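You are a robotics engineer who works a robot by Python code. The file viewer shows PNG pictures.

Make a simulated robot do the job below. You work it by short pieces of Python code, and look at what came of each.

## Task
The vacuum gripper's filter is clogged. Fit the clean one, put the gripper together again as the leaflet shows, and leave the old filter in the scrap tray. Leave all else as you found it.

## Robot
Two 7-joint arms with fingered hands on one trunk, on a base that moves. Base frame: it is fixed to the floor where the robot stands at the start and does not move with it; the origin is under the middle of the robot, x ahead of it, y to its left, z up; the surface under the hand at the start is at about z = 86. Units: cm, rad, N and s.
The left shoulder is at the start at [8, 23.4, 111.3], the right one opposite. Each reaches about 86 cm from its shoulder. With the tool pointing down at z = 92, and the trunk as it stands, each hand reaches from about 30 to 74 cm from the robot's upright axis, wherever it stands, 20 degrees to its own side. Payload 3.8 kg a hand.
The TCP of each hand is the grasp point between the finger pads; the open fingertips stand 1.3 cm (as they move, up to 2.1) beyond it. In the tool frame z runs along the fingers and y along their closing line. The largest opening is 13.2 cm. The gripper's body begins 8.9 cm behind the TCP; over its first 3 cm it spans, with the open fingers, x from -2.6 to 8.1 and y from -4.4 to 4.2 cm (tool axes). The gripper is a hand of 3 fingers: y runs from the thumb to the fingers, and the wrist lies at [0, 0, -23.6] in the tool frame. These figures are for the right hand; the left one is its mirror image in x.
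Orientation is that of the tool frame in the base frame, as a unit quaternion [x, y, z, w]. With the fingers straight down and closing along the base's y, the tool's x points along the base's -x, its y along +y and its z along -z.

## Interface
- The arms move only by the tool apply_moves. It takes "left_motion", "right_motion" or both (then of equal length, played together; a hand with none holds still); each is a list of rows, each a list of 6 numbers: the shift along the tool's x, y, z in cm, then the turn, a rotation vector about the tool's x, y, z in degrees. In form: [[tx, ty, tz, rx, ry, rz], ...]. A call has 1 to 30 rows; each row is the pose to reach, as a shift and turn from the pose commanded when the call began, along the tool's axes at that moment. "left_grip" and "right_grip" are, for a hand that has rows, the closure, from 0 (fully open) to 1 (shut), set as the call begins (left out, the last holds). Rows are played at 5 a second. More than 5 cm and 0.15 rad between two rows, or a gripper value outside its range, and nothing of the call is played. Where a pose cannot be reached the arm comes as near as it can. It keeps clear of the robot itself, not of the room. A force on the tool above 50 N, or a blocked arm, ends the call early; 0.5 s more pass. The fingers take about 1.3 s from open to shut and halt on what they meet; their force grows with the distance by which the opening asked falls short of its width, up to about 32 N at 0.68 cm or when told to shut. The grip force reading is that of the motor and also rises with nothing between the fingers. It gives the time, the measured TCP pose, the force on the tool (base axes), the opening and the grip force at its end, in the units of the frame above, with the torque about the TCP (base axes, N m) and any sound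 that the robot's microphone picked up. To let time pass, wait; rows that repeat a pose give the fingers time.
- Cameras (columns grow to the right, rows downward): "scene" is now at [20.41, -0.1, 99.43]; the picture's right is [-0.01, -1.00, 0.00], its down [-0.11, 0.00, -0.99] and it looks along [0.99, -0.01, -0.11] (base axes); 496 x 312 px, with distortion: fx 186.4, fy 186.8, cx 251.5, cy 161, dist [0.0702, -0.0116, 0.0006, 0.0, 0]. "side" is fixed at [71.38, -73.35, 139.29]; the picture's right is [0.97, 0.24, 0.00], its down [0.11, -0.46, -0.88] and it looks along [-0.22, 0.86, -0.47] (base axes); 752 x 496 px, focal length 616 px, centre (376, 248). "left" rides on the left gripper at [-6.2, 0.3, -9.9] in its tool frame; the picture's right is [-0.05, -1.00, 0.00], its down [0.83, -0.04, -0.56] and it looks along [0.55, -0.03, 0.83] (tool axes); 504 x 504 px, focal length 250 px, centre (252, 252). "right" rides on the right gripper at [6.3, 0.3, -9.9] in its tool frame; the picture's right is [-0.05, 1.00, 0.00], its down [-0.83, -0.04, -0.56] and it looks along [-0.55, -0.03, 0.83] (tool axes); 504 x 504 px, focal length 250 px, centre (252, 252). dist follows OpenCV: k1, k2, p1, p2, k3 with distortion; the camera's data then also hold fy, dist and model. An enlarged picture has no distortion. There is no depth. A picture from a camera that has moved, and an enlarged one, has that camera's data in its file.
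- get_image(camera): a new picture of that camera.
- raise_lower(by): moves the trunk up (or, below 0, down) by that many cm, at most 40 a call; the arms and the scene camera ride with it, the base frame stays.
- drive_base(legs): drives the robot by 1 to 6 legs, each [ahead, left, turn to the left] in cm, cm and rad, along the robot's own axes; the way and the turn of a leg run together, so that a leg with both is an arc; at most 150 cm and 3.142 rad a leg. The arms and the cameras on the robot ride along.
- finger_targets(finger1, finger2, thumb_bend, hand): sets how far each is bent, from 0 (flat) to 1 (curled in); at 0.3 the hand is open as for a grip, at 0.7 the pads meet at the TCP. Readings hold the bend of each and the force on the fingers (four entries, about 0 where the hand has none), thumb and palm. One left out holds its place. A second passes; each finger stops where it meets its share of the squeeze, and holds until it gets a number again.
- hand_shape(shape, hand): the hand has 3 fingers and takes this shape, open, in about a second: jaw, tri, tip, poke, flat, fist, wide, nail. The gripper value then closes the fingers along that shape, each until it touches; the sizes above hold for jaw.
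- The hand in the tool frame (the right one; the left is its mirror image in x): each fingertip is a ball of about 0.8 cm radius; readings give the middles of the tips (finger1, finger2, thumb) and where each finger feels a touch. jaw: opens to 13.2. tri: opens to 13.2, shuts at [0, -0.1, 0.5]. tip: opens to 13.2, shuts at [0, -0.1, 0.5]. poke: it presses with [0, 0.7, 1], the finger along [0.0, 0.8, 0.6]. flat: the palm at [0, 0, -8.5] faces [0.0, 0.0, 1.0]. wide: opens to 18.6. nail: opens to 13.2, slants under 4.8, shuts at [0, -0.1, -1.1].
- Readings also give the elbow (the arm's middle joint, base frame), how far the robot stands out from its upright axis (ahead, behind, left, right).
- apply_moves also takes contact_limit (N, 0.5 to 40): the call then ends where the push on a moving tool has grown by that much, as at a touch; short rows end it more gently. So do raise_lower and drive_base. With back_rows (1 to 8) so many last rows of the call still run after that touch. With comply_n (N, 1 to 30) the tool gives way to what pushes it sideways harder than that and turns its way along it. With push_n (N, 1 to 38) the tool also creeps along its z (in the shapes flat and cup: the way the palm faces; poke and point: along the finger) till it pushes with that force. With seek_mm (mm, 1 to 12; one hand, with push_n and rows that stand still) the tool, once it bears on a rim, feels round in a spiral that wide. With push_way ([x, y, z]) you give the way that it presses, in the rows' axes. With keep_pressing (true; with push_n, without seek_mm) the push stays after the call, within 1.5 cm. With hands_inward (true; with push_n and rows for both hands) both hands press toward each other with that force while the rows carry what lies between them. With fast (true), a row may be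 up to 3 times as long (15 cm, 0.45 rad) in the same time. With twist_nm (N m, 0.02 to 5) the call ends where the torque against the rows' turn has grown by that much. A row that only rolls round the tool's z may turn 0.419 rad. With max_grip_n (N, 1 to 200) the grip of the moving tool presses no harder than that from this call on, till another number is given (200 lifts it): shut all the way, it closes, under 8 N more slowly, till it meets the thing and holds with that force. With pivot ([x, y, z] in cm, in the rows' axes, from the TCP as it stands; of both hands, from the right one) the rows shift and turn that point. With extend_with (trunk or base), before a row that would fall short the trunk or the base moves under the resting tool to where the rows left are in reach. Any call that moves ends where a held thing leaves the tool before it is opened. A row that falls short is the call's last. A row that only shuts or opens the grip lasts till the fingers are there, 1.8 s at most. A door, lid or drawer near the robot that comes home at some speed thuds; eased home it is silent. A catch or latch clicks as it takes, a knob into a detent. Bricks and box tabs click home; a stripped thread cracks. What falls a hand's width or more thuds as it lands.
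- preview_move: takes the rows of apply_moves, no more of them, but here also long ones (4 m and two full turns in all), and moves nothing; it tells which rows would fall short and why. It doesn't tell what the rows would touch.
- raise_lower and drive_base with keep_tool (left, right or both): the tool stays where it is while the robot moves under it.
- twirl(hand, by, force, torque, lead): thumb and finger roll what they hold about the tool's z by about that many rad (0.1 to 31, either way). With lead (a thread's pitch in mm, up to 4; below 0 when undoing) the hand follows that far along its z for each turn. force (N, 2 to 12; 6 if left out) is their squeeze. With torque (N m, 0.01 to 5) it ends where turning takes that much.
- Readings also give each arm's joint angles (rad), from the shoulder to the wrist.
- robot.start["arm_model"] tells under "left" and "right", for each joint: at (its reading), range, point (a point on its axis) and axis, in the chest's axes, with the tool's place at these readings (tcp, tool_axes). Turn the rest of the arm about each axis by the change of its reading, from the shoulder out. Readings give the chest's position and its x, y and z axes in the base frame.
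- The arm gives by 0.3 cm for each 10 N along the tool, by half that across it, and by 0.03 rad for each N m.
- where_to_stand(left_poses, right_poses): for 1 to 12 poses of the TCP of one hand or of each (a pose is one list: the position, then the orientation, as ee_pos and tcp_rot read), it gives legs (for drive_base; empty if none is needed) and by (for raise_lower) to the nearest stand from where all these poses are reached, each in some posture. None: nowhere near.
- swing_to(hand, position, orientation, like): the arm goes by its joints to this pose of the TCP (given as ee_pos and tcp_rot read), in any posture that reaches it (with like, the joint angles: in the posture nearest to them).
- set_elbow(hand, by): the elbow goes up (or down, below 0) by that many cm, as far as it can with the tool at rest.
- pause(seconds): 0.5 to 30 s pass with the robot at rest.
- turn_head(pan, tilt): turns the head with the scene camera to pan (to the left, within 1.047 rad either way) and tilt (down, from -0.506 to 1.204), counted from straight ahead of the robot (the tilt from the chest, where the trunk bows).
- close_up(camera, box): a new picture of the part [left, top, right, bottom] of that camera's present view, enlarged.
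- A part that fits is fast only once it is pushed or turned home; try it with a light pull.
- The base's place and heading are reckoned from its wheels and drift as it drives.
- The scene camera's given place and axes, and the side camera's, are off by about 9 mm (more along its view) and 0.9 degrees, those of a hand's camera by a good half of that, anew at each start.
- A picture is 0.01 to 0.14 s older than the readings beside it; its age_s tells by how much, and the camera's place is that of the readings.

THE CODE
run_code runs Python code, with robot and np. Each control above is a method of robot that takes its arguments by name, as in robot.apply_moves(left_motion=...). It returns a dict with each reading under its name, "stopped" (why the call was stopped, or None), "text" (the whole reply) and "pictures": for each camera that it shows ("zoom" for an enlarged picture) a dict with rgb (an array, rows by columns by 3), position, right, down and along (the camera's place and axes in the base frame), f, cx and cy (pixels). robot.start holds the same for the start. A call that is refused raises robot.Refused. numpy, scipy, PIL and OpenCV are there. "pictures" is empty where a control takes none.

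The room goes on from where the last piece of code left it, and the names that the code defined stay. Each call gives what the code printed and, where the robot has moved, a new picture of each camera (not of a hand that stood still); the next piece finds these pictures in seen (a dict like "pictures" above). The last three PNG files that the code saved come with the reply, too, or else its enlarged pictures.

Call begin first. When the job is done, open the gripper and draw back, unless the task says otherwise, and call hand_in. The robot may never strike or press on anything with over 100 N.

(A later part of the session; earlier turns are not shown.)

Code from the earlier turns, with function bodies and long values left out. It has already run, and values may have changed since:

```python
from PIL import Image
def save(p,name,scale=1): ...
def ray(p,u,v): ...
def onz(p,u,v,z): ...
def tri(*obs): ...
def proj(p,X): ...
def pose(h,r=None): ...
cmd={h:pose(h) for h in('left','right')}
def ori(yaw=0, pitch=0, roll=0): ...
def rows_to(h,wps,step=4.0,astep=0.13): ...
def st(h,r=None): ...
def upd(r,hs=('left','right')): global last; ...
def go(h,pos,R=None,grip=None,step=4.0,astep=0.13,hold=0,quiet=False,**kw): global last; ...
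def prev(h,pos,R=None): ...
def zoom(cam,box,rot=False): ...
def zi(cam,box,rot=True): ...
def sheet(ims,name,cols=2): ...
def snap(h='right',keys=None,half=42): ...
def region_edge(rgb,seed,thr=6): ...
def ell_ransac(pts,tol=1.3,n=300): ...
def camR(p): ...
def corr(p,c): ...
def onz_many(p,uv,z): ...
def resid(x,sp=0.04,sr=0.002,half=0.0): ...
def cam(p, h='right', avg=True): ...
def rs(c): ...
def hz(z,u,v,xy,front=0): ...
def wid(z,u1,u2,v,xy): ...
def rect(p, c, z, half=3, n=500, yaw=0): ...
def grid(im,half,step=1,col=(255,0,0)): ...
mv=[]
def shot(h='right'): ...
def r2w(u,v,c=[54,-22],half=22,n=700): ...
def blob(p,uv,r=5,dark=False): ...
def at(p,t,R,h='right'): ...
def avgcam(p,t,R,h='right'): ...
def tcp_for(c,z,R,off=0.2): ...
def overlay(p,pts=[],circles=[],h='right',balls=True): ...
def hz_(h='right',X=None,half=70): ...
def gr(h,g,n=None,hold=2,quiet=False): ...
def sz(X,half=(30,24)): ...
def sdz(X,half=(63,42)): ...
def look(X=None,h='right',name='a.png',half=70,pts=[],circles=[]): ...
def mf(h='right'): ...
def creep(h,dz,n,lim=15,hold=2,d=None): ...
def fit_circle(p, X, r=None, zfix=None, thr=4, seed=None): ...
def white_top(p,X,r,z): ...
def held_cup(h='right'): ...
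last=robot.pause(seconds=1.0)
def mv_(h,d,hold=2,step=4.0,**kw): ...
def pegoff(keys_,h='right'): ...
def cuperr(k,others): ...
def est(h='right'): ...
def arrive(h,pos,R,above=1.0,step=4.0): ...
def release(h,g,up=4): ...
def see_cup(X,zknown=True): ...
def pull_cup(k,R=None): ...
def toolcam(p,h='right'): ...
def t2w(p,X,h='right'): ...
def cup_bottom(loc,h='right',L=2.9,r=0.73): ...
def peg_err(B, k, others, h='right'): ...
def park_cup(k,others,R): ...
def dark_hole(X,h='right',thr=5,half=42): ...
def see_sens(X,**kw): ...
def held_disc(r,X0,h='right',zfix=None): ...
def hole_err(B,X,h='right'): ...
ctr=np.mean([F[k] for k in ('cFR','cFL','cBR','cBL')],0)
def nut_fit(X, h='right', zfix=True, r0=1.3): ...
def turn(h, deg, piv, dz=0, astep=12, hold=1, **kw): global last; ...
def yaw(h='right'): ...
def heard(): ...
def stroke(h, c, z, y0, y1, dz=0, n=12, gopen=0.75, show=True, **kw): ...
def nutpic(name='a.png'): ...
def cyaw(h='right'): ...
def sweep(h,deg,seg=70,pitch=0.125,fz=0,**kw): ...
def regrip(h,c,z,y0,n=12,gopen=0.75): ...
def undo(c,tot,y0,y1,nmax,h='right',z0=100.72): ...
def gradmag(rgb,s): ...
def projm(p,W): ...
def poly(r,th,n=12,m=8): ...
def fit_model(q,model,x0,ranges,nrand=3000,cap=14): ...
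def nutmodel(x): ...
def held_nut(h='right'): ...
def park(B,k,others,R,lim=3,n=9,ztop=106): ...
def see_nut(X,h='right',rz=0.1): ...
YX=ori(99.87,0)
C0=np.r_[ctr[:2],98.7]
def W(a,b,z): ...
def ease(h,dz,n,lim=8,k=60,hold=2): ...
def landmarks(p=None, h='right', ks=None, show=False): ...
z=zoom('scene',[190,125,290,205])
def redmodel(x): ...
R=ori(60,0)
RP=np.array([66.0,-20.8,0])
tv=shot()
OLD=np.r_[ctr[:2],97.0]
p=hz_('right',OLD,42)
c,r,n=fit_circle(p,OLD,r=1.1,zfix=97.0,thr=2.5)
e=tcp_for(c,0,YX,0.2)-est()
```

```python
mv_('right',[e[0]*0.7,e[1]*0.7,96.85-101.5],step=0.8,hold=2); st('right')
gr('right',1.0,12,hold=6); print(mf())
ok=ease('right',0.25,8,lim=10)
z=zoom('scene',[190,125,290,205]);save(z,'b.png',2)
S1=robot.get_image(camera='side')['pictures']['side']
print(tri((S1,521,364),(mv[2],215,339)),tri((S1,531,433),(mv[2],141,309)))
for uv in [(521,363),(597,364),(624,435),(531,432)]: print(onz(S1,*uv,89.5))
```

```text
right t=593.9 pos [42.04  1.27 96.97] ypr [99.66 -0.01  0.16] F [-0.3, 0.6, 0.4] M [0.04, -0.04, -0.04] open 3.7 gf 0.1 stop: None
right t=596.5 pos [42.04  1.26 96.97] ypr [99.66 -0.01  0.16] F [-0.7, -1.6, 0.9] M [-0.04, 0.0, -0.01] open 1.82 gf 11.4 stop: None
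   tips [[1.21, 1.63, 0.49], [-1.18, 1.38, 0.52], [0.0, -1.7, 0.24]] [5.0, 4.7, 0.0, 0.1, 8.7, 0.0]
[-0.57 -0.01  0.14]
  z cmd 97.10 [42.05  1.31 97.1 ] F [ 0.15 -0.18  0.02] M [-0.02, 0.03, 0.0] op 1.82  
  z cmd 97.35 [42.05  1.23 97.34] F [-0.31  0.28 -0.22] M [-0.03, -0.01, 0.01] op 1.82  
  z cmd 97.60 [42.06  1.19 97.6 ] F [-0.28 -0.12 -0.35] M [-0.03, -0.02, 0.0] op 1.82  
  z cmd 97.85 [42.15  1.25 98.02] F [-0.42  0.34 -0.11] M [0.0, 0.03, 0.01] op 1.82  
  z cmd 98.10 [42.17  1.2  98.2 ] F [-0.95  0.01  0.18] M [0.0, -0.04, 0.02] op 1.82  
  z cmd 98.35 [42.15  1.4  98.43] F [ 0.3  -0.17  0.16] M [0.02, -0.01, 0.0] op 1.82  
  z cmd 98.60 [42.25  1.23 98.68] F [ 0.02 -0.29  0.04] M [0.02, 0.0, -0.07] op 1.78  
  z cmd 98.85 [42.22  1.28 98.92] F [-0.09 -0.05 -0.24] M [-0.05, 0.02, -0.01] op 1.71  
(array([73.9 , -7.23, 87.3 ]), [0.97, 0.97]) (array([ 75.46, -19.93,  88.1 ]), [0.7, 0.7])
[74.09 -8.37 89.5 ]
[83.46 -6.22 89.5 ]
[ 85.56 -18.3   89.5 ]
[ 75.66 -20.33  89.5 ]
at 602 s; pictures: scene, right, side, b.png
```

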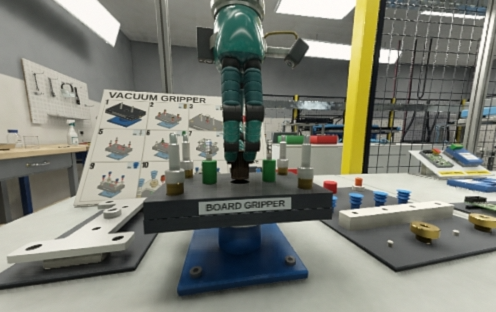

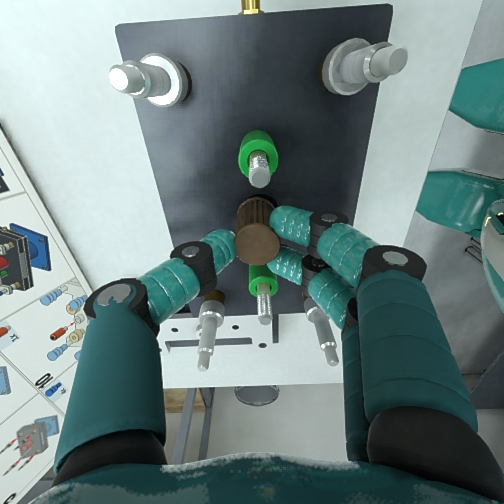

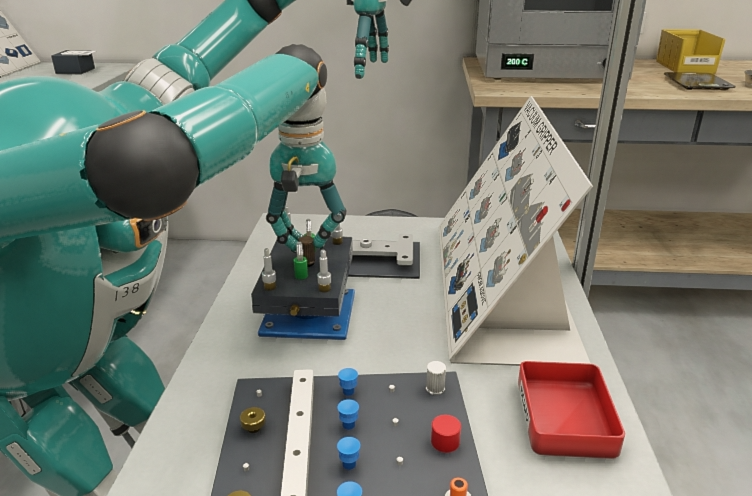

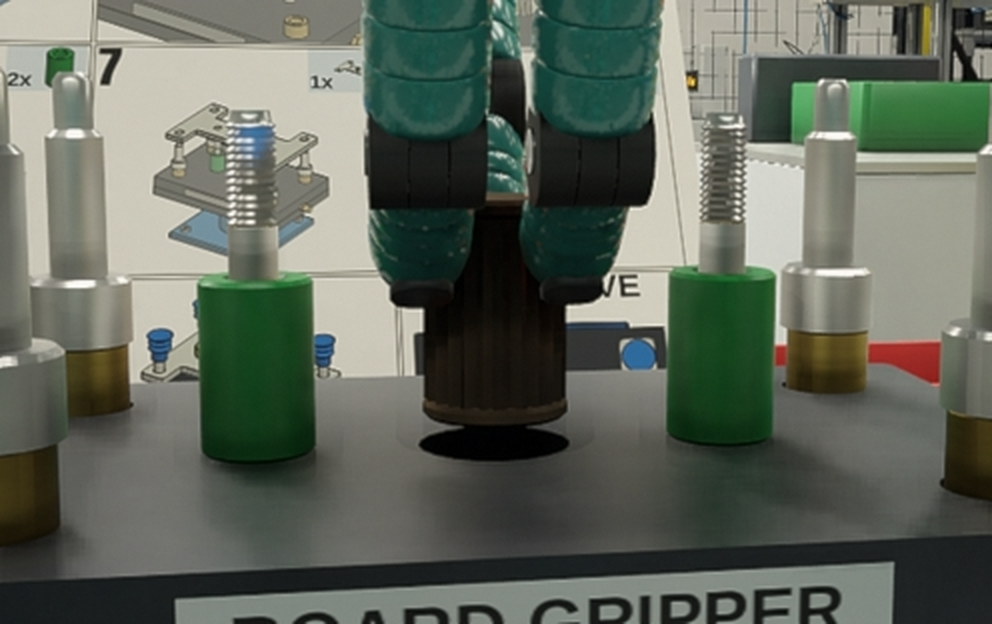

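```python
mv_('right',[0,0,7.5],step=1.5,hold=0)
go('right',[62,-16,105],ori(11,0),quiet=True)
go('right',[68,-16,99],ori(11,0))
for pit in (0,10,20):
    rows,_=rows_to('right',[([78.5,-14.3,95],ori(11,pit)),([78.5,-14.3,89.5],None)],4,0.13)
    print(pit,robot.preview_move(right_motion=rows)['text'])
tv=shot(); sheet([Image.fromarray(grid(rect(tv,[79,-14],89.4,10,700),10,2)),Image.fromarray(tv['rgb']).resize((700,700))],'a.png')
```

```text
right t=607.8 pos [ 68.28 -15.78  99.04] ypr [10.91 -0.36  0.2 ] F [0.7, -0.3, 0.0] M [-0.03, 0.02, 0.01] open 1.75 gf 11.5 stop: None
0 right hand would fall short: row 1, 2, 3, 4, 5 (row 1: the arm is stretched; short by 3.1 cm and 0.0 rad; no clear posture reaches the last pose from here; it does with the base 20.0 cm ahead and 0.0 to the left; with extend_with the robot looks for a place from which the rows are in reach)
right fingertips at the last pose, as now bent (base frame): [[77.2, -13.0, 89.1], [79.6, -12.7, 89.1], [79.0, -15.9, 89.3]]
10 right hand would fall short: row 1, 2, 3, 4, 5 (row 1: the arm is stretched; short by 2.6 cm and 0.035 rad; no clear posture reaches the last pose from here; it does with the base 10.0 cm ahead and 0.0 to the left; it does with the tool turned by [0.105, -0.506, 0.0] rad about the base axes; with extend_with the robot looks for a place from which the rows are in reach)
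right fingertips at the last pose, as now bent (base frame): [[77.3, -13.0, 88.9], [79.7, -12.7, 89.3], [79.0, -15.9, 89.3]]
20 right hand would fall short: row 2, 3, 4, 5 (row 2: the arm is stretched; short by 2.7 cm and 0.07 rad; the last pose is in reach with the trunk moved by -5.0 cm; with extend_with the robot looks for a place from which the rows are in reach)
right fingertips at the last pose, as now bent (base frame): [[77.4, -13.0, 88.7], [79.7, -12.7, 89.5], [79.1, -15.9, 89.3]]
at 608 s; pictures: scene, right, side, a.png
```

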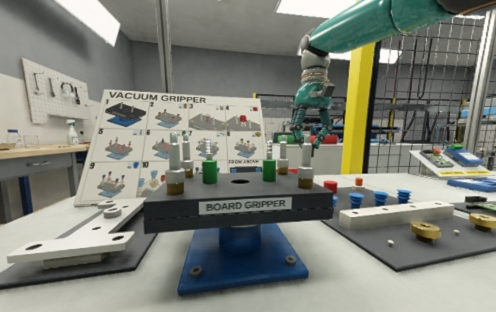

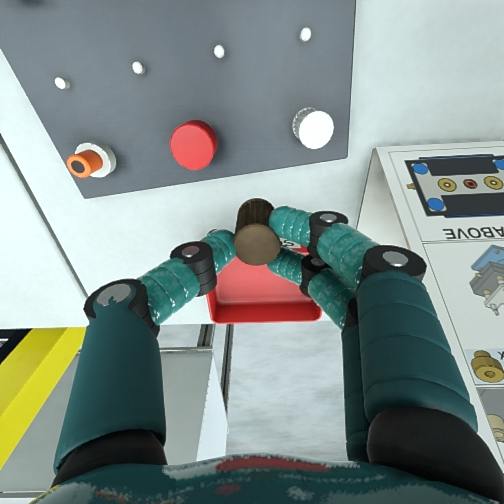

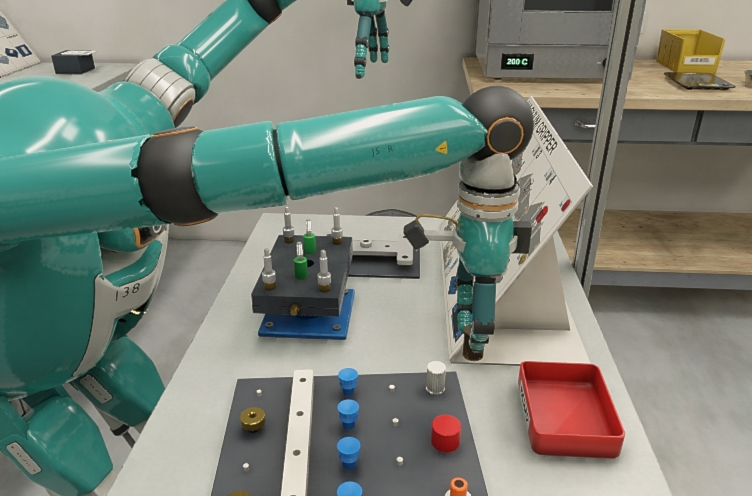

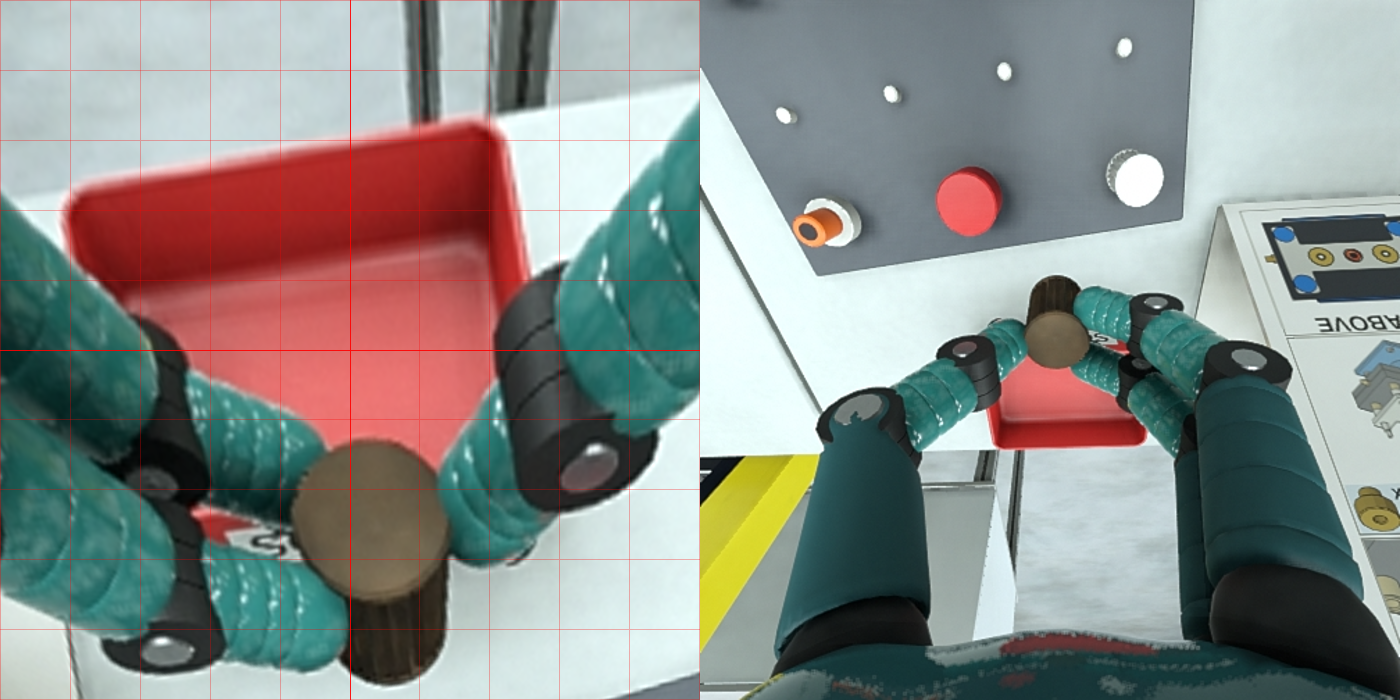

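```python
for pit in (28,33,38):
    rows,_=rows_to('right',[([72,-15,99],ori(11,pit)),([77.8,-14.3,95],ori(11,pit)),([77.8,-14.3,89.5],None)],4,0.13)
    print(pit,robot.preview_move(right_motion=rows)['text'])
```

```text
28 every row is in reach
right fingertips at the last pose, as now bent (base frame): [[76.9, -12.9, 88.6], [79.0, -12.7, 89.7], [78.4, -15.9, 89.3]]
33 every row is in reach
right fingertips at the last pose, as now bent (base frame): [[77.0, -12.9, 88.5], [79.0, -12.7, 89.8], [78.4, -15.9, 89.3]]
38 every row is in reach
right fingertips at the last pose, as now bent (base frame): [[77.0, -12.9, 88.4], [78.9, -12.7, 89.9], [78.5, -15.9, 89.3]]
at 608 s; pictures: scene, side
```

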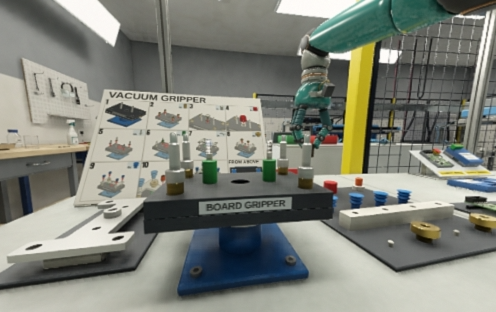

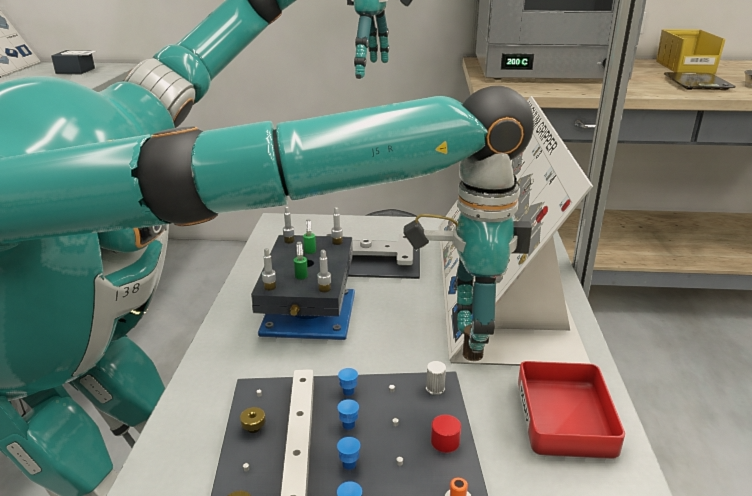

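```python
RT=ori(11,28)
go('right',[72,-15,99],RT,quiet=True)
go('right',[77.8,-13.9,95],RT,step=2)
go('right',[77.8,-13.9,91],RT,step=1,hold=1); print(last['right_elbow'])
creep('right',-0.2,9,lim=1.8)
look();
```

```text
right t=610.4 pos [ 77.82 -13.87  94.89] ypr [ 10.88 -28.02   0.01] F [-0.6, 0.1, 0.1] M [0.0, -0.02, -0.03] open 1.76 gf 12.6 stop: None
right t=611.5 pos [ 77.91 -13.88  91.  ] ypr [ 10.79 -28.12  -0.1 ] F [-0.4, -0.3, 0.4] M [-0.02, -0.01, -0.01] open 1.76 gf 12.0 stop: None
[39.8, -28.35, 113.29]
  z cmd 90.80 [ 77.89 -13.87  90.82] F [ 0.2  -0.61 -0.11] op 1.76 gf 11.8  
  z cmd 90.60 [ 77.85 -13.91  90.55] F [0.06 0.08 0.03] op 1.76 gf 12.0  
  z cmd 90.40 [ 78.05 -13.84  90.41] F [ 0.08  0.1  -0.18] op 1.76 gf 11.9  
  z cmd 90.20 [ 78.04 -13.84  90.17] F [-0.04 -0.04  0.06] op 1.76 gf 11.9  
  z cmd 90.00 [ 78.04 -13.78  89.98] F [-0.07 -0.12  0.52] op 1.76 gf 12.2  
  z cmd 89.80 [ 77.99 -13.82  90.03] F [0.03 0.04 2.6 ] op 1.8 gf 12.6
at 616 s; pictures: scene, right, side, a.png
```

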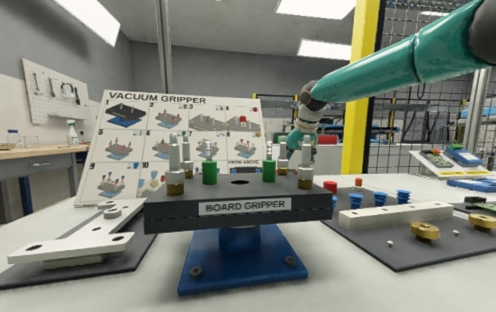

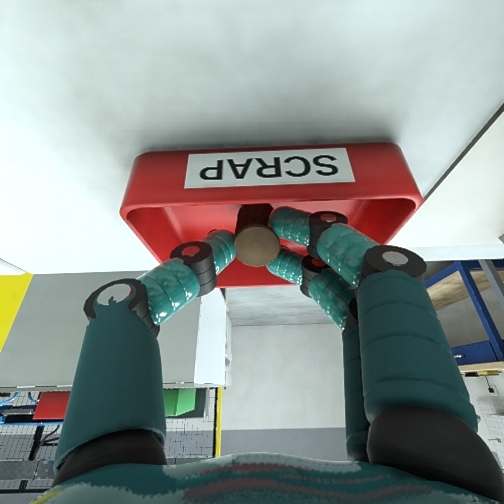

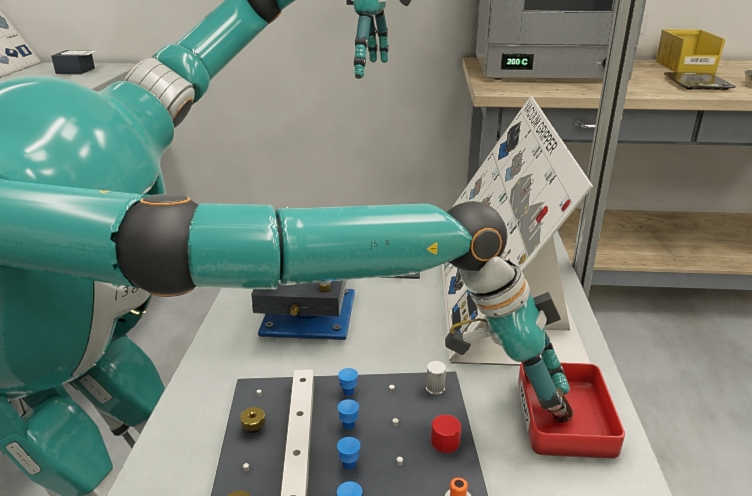

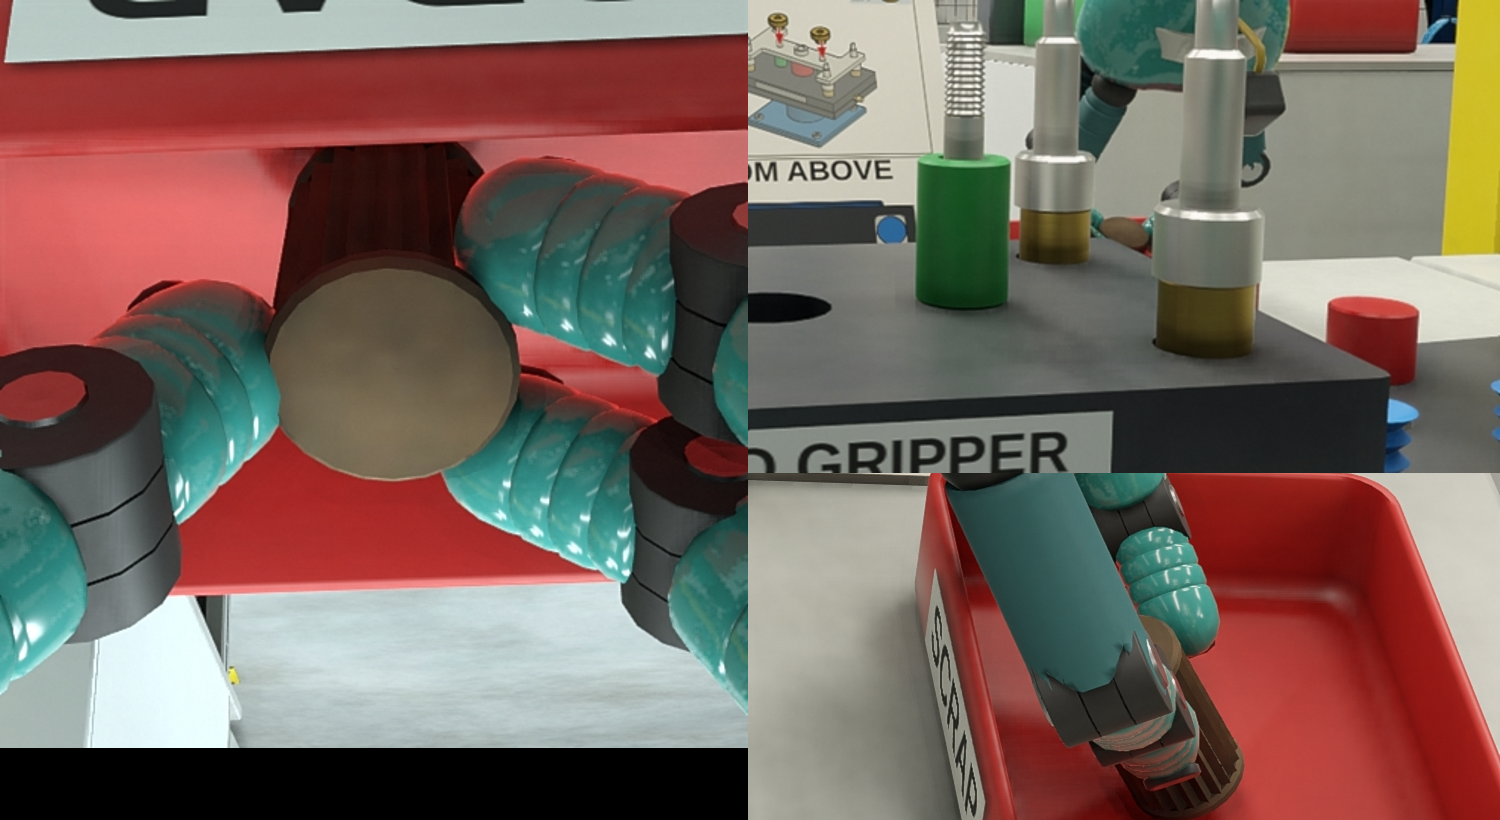

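```python
mv_('right',[0,0,0.1]); release('right',0.72,5); print(heard())
go('right',[70,-15,99],RT,quiet=True)
RF=ori(65,0); NEW=np.array([63.71,-12.05,89.95])
go('right',[62,-15,99],ori(11,0),quiet=True)
go('right',[63,-13,98],RF,quiet=True)
arrive('right',tcp_for(NEW,94,RF,0.18),RF)
def filmodel(x): return np.concatenate([poly(1.12,0,24,2),poly(1.17,0,24,2)[[0,1,2,3,4,5,6,7,40,41,42,43,44,45,46,47]]+[x[3],x[4],3.25]])+x[:3]
p=hz_('right',NEW,48); c,r,n=fit_circle(p,NEW,r=1.12,zfix=89.95,thr=3); print(c,r,n)
e=tcp_for(c,0,RF,0.18)-est(); print(e[:2], pegoff(['d0','d1']))
sheet([overlay(p,[c],[(c,r)],balls=False),Image.fromarray(grid(rect(p,NEW,89.95,2,504),2,0.5))],'a.png',2)
```

```text
released: open 3.86 F [0.02 0.13 0.21]
[]
[ 63.57 -11.78  89.95] 1.1547435191703255 71
[-0.22  0.15] (array([-0.03,  0.2 ,  0.  ]), array([[-0.02,  0.19, -0.  ],
       [-0.04,  0.2 ,  0.  ]]))
at 626 s; pictures: scene, right, side, a.png
```

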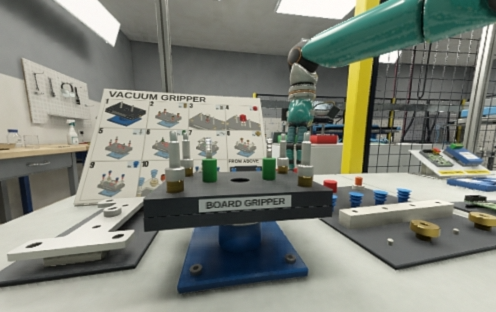

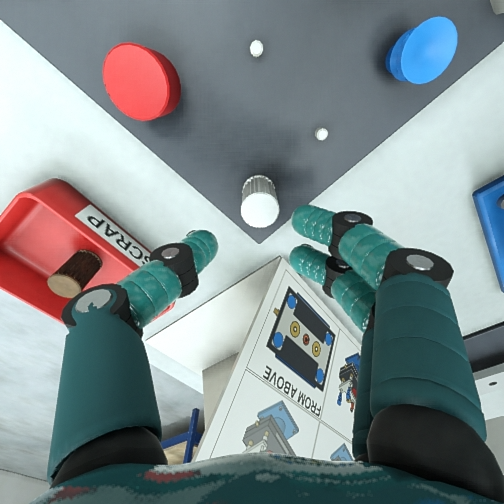

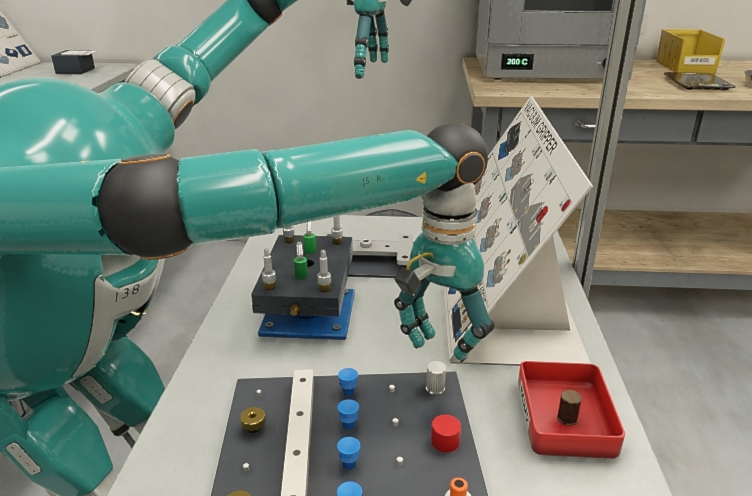

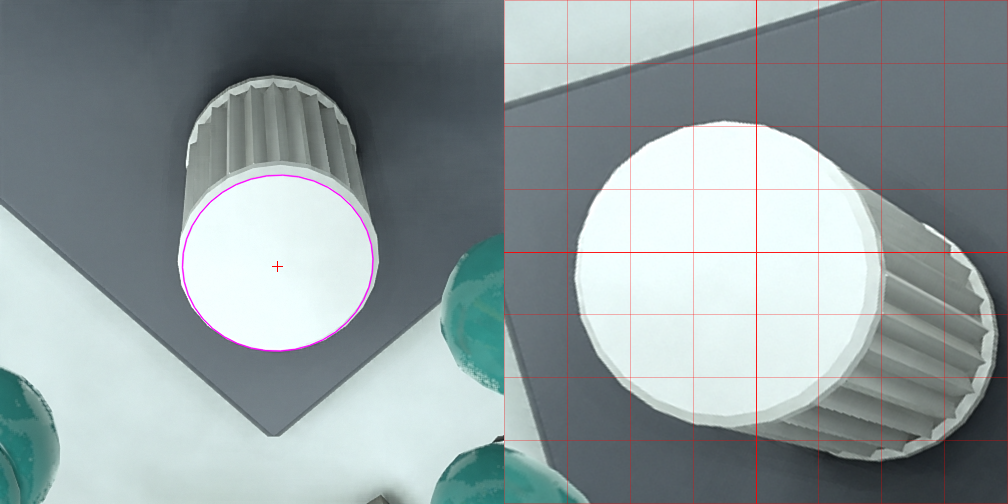

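```python
e=e+[-0.03,-0.06,0]
mv_('right',[e[0]*0.8,e[1]*0.8,89.75-94],step=0.8,hold=2); st('right')
p=hz_('right',None,48); print(held_disc(1.12,[0,0.18,-0.15]))
gr('right',1.0,12,hold=8); print(mf())
mv_('right',[0,0,3],step=0.6,hold=1)
def held_filter():
    t,R=pose('right'); p=hz_('right',t+R.apply([0.3,0.15,1.2]),52); q=toolcam(p)
    x,s,im=fit_model(q,filmodel,[0,0.18,-0.15,0,0],[0.25,0.25,0.3,0.15,0.15],4000); return x,s,im
x,s,im=held_filter(); print(x,s); im.resize((1000,1000)).save('a.png')
```

```text
right t=627.6 pos [ 63.89 -11.89  89.82] ypr [65.   -0.06  0.1 ] F [0.0, 0.6, 0.7] M [0.01, 0.0, 0.0] open 3.91 gf 0.0 stop: None
(array([ 0.05,  0.25, -0.36]), 1.12, 85)
right t=630.6 pos [ 63.9  -11.91  89.83] ypr [65.   -0.03  0.25] F [0.3, -0.3, -0.4] M [0.02, -0.02, 0.0] open 1.66 gf 8.4 stop: None
   tips [[1.21, 1.49, 0.45], [-1.18, 1.35, 0.49], [-0.06, -1.8, 0.44]] [3.6, 3.5, 0.0, 0.1, 7.0, 0.1]
[-0.06  0.07  0.19]
[ 0.05  0.13 -0.45  0.16 -0.03] 12.536020278930664
at 632 s; pictures: scene, right, side, a.png
```

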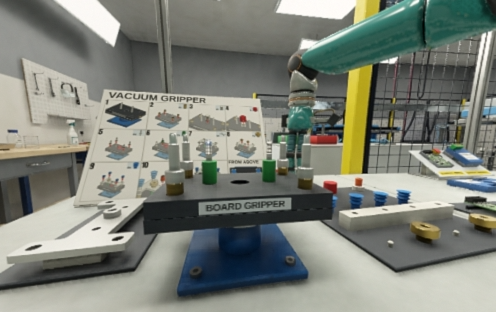

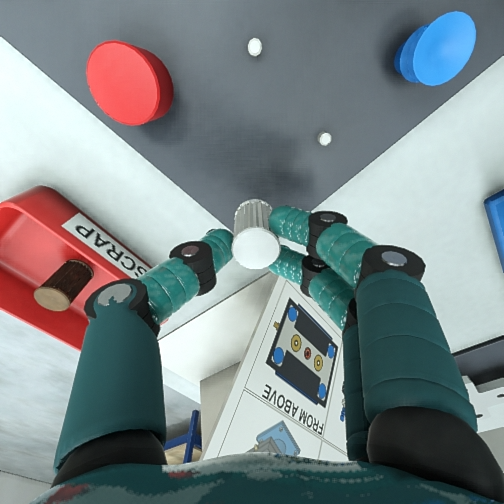

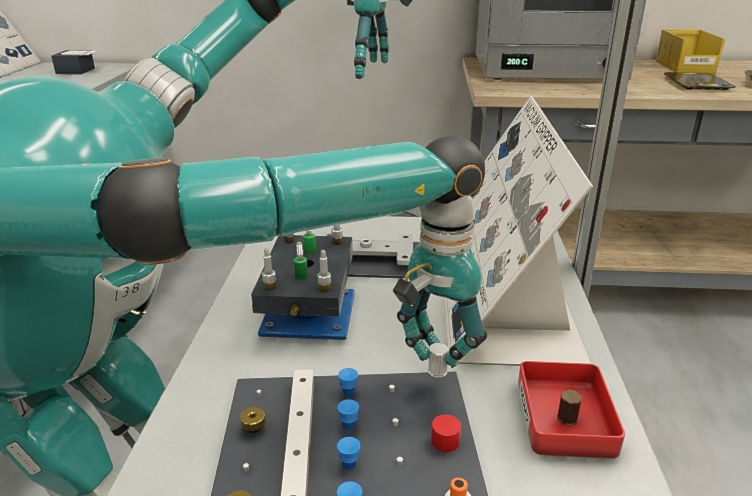

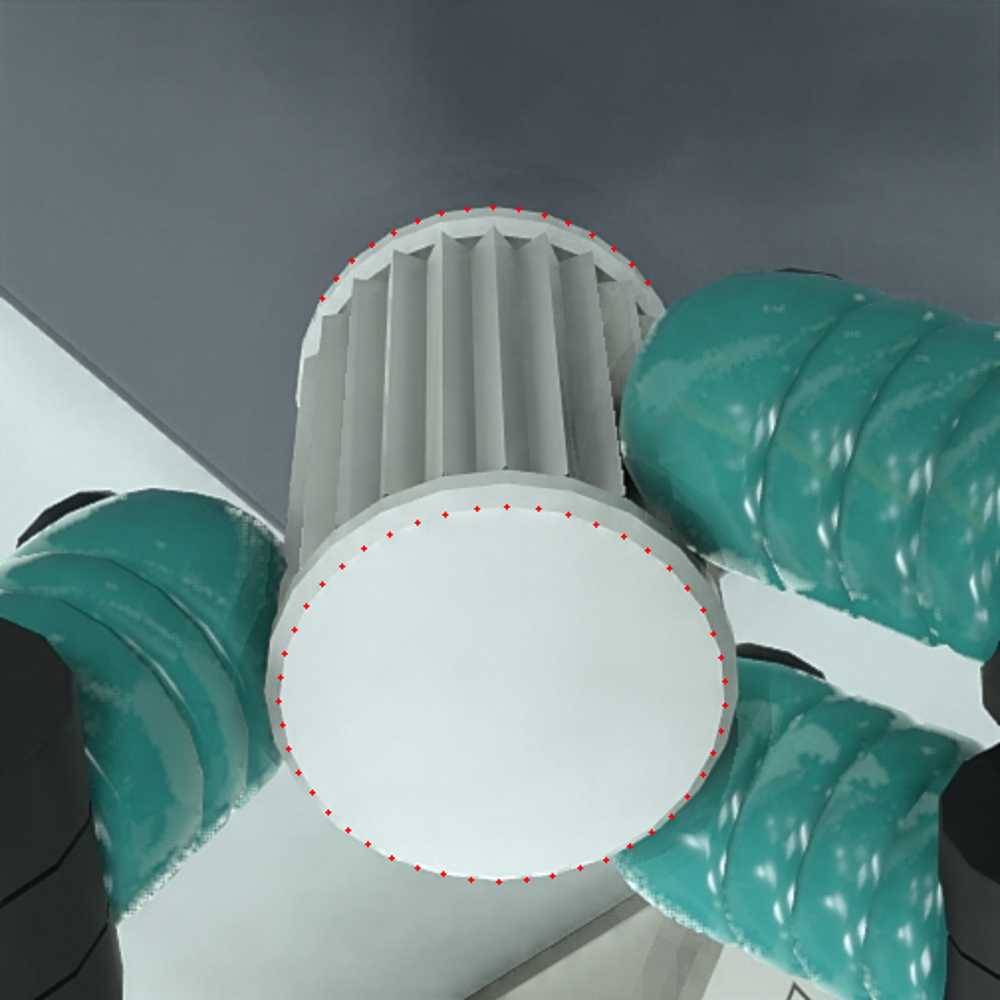

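```python
go('right',[58,-13,106.5],RF,quiet=True)
go('right',[*C0[:2],106.5],YX,quiet=True)
Bf=np.array([0.05,0.11,2.8])
BORE=np.r_[ctr[:2],95.15]
arrive('right',BORE-YX.apply(Bf)+[0,0,5.5],YX)
o,ims=landmarks()
p=hz_('right',BORE,48); 
Image.fromarray(grid(rect(p,BORE+np.r_[o.mean(0),0],95.15,2,600,9.87),2,0.5)).save('b.png')
e=t2w(p,Bf)-BORE-np.r_[o.mean(0),0]; print(e)
mv_('right',[-e[0]*0.8,-e[1]*0.8,1.2-e[2]],step=1)
o,ims=landmarks(); p=hz_('right',BORE,48); e=t2w(p,Bf)-BORE-np.r_[o.mean(0),0]; print(e)
mv_('right',[-e[0]*0.8,-e[1]*0.8,0.5-e[2]],step=1)
o,ims=landmarks(); p=hz_('right',BORE,48); e=t2w(p,Bf)-BORE-np.r_[o.mean(0),0]; print(e)
x,s,im=held_filter(); print(x,s)
z=zoom('scene',[200,145,283,197]);save(z,'a.png',3)
```

```text
R [-0.    0.05] 7.7
    L [-0.03  0.14] 5.1
[ 0.25 -0.1   5.68]
    R [-0.13 -0.  ] 7.9
    L [-0.16  0.1 ] 7.9
[0.08 0.04 1.3 ]
    R [-0.07  0.01] 8.0
    L [-0.08  0.1 ] 7.8
[0.03 0.05 0.45]
[ 0.43  0.14 -0.97 -0.23 -0.04] 13.88897705078125
at 640 s; pictures: scene, right, side, b.png, a.png
```

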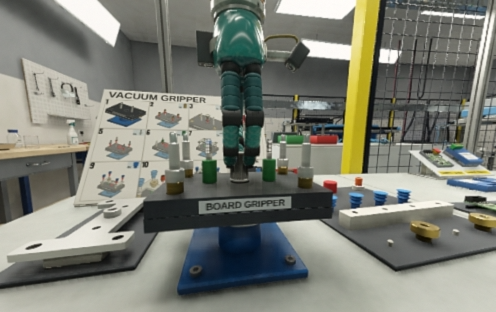

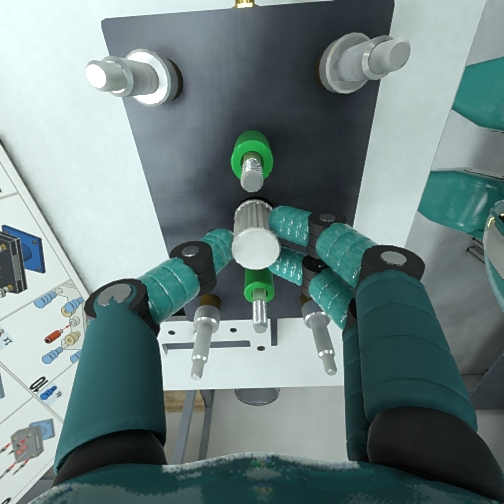

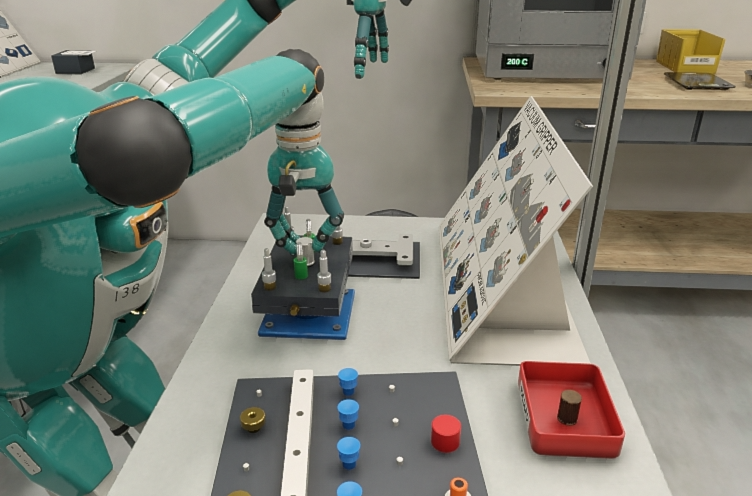

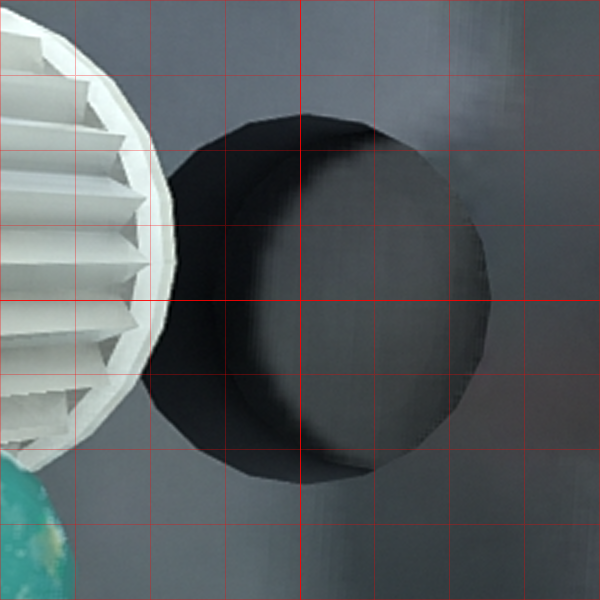

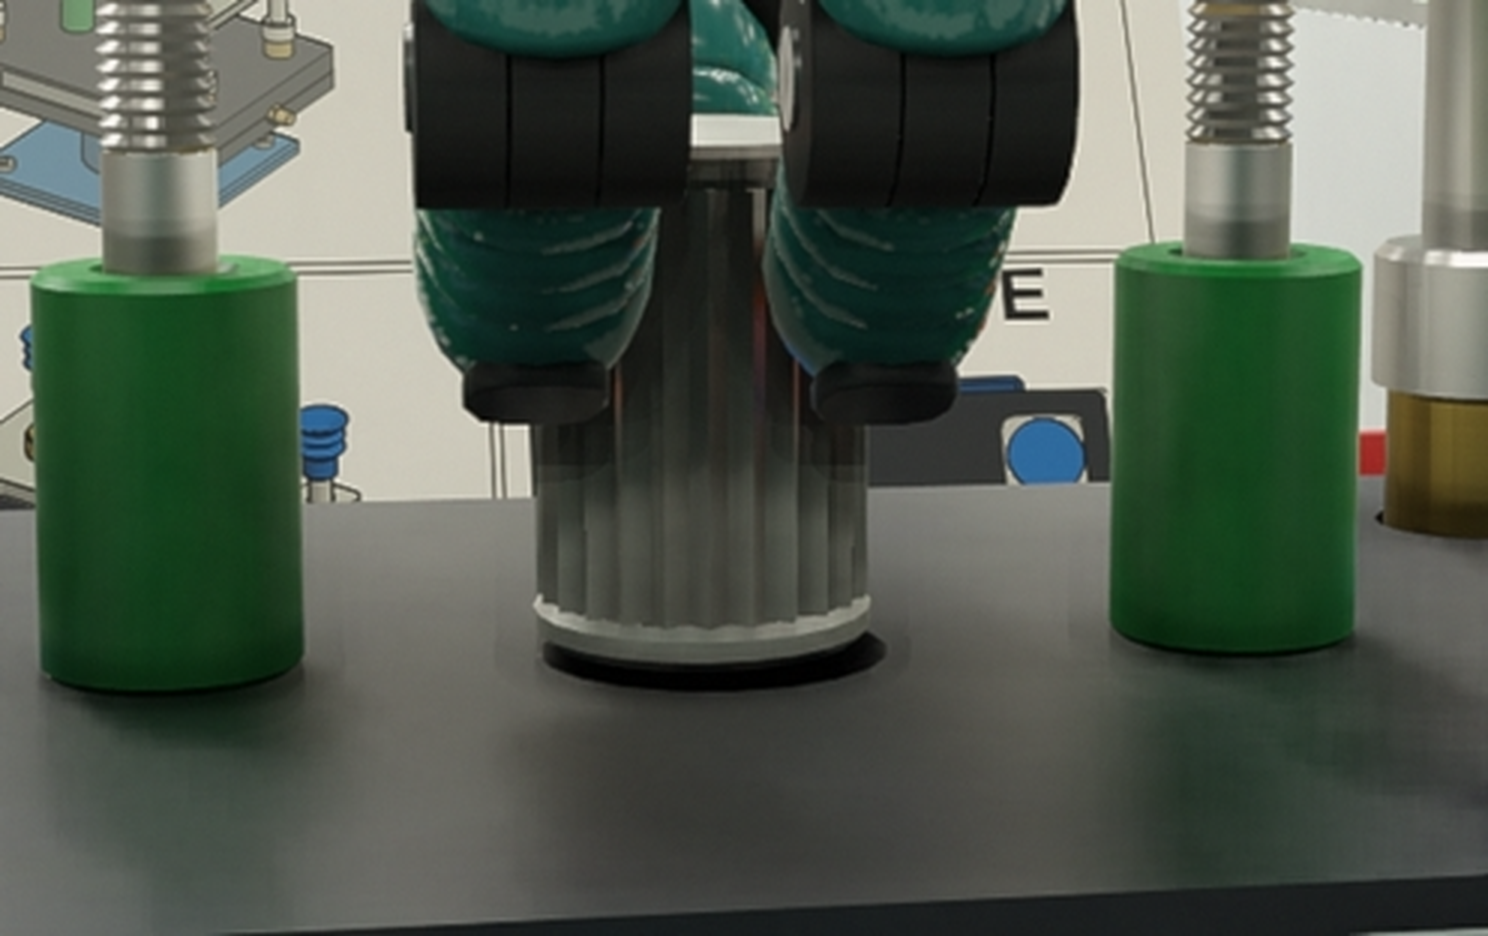

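```python
mv_('right',[-0.01,-0.08,0])
z=zoom('scene',[200,145,283,197]);save(z,'b.png',2)
ok=ease('right',-0.12,5,lim=4)
z=zoom('scene',[200,145,283,197]);save(z,'a.png',2)
```

```text
z cmd 98.06 [41.96  1.3  98.17] F [-0.36  0.57  0.02] M [-0.02, 0.0, -0.03] op 1.66  
  z cmd 97.94 [41.79  1.24 98.09] F [ 0.18 -0.02 -0.54] M [0.0, -0.02, 0.02] op 1.66  
  z cmd 97.82 [41.86  1.29 97.9 ] F [-0.28 -0.07 -0.52] M [-0.01, -0.03, -0.01] op 1.66  
  z cmd 97.70 [41.86  1.27 97.85] F [-0.22  0.14  0.14] M [-0.04, -0.04, -0.02] op 1.66  
  z cmd 97.58 [41.91  1.1  97.76] F [ 0.12  0.13 -0.31] M [0.03, -0.01, 0.0] op 1.66
at 644 s; pictures: scene, right, side, b.png, a.png
```

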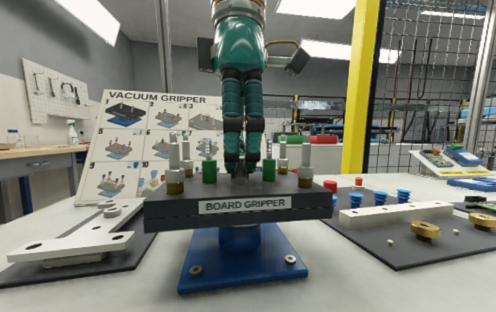

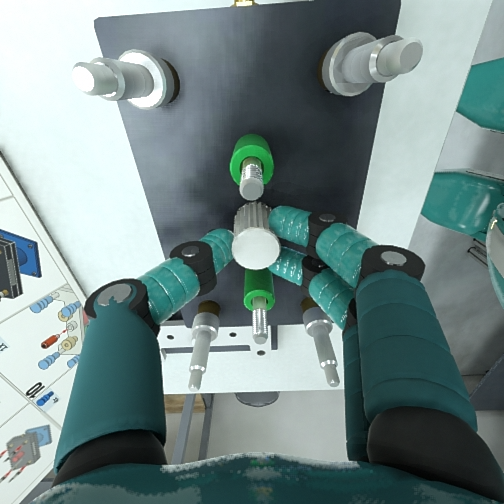

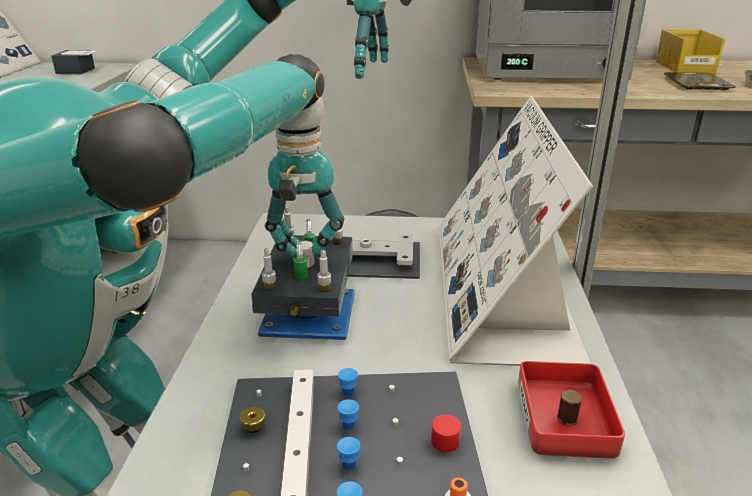

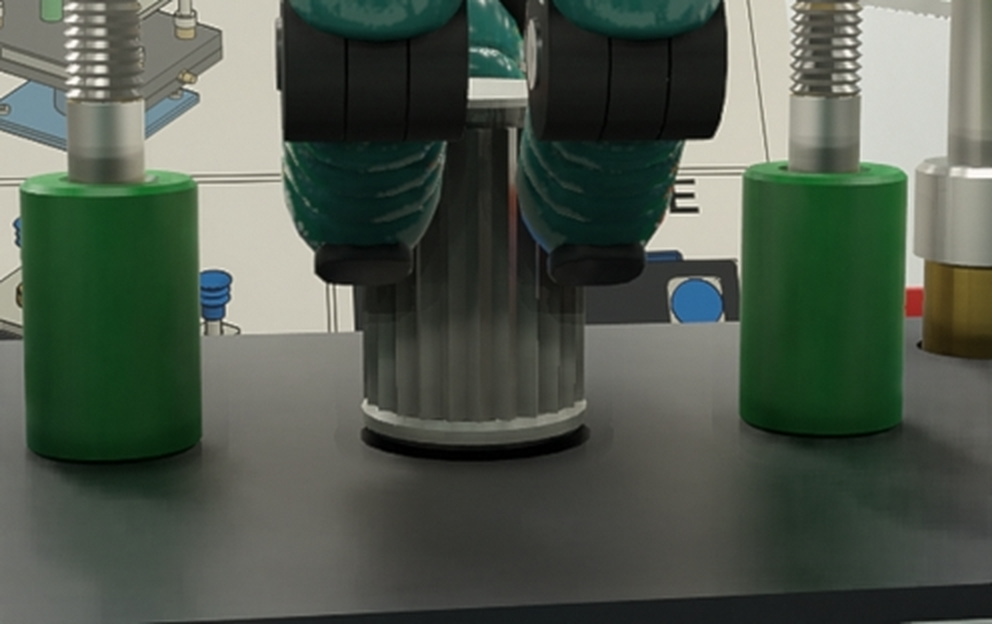

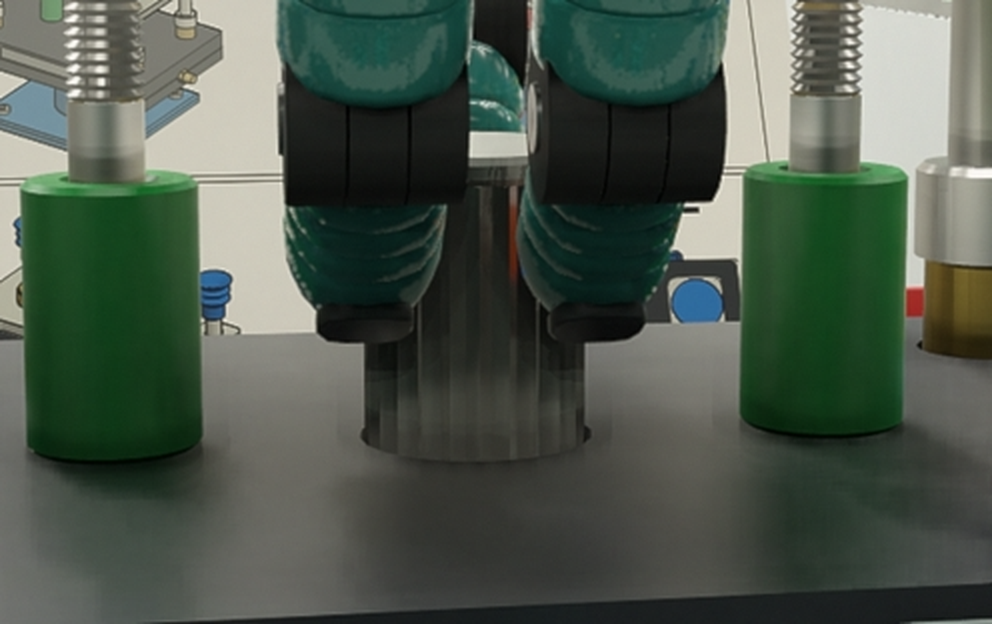

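```python
ok=ease('right',-0.15,10,lim=4.5)
z=zoom('scene',[200,145,283,197]);save(z,'a.png',2)
```

```text
z cmd 97.43 [41.79  1.18 97.53] F [-0.01 -0.11 -0.02] M [0.05, 0.01, 0.01] op 1.66  
  z cmd 97.28 [41.92  1.43 97.48] F [-0.16  0.03  0.5 ] M [0.02, -0.01, -0.01] op 1.66  
  z cmd 97.13 [41.91  1.26 97.34] F [-0.5   0.38 -0.46] M [-0.01, 0.05, -0.03] op 1.66  
  z cmd 96.98 [41.91  1.22 97.25] F [-0.44  0.25 -0.01] M [0.0, 0.0, -0.01] op 1.66  
  z cmd 96.83 [41.99  1.34 96.96] F [0.3  0.06 0.03] M [0.02, 0.01, -0.03] op 1.66  
  z cmd 96.68 [41.86  1.27 96.92] F [-0.24  0.38 -0.43] M [0.02, 0.01, -0.03] op 1.66  
  z cmd 96.53 [41.9   1.34 96.65] F [-0.34  0.19  0.21] M [-0.01, -0.01, 0.03] op 1.69  
  z cmd 96.38 [41.9   1.28 96.63] F [ 0.24 -0.28  2.25] M [-0.01, 0.02, -0.01] op 1.68  
  z cmd 96.23 [41.92  1.28 96.61] F [1.03 0.11 4.2 ] M [0.0, 0.03, 0.0] op 1.69  
  z cmd 96.08 [41.99  1.39 96.45] F [ 0.68 -0.43  8.13] M [-0.03, 0.01, 0.01] op 1.68
at 651 s; pictures: scene, right, side, a.png
```

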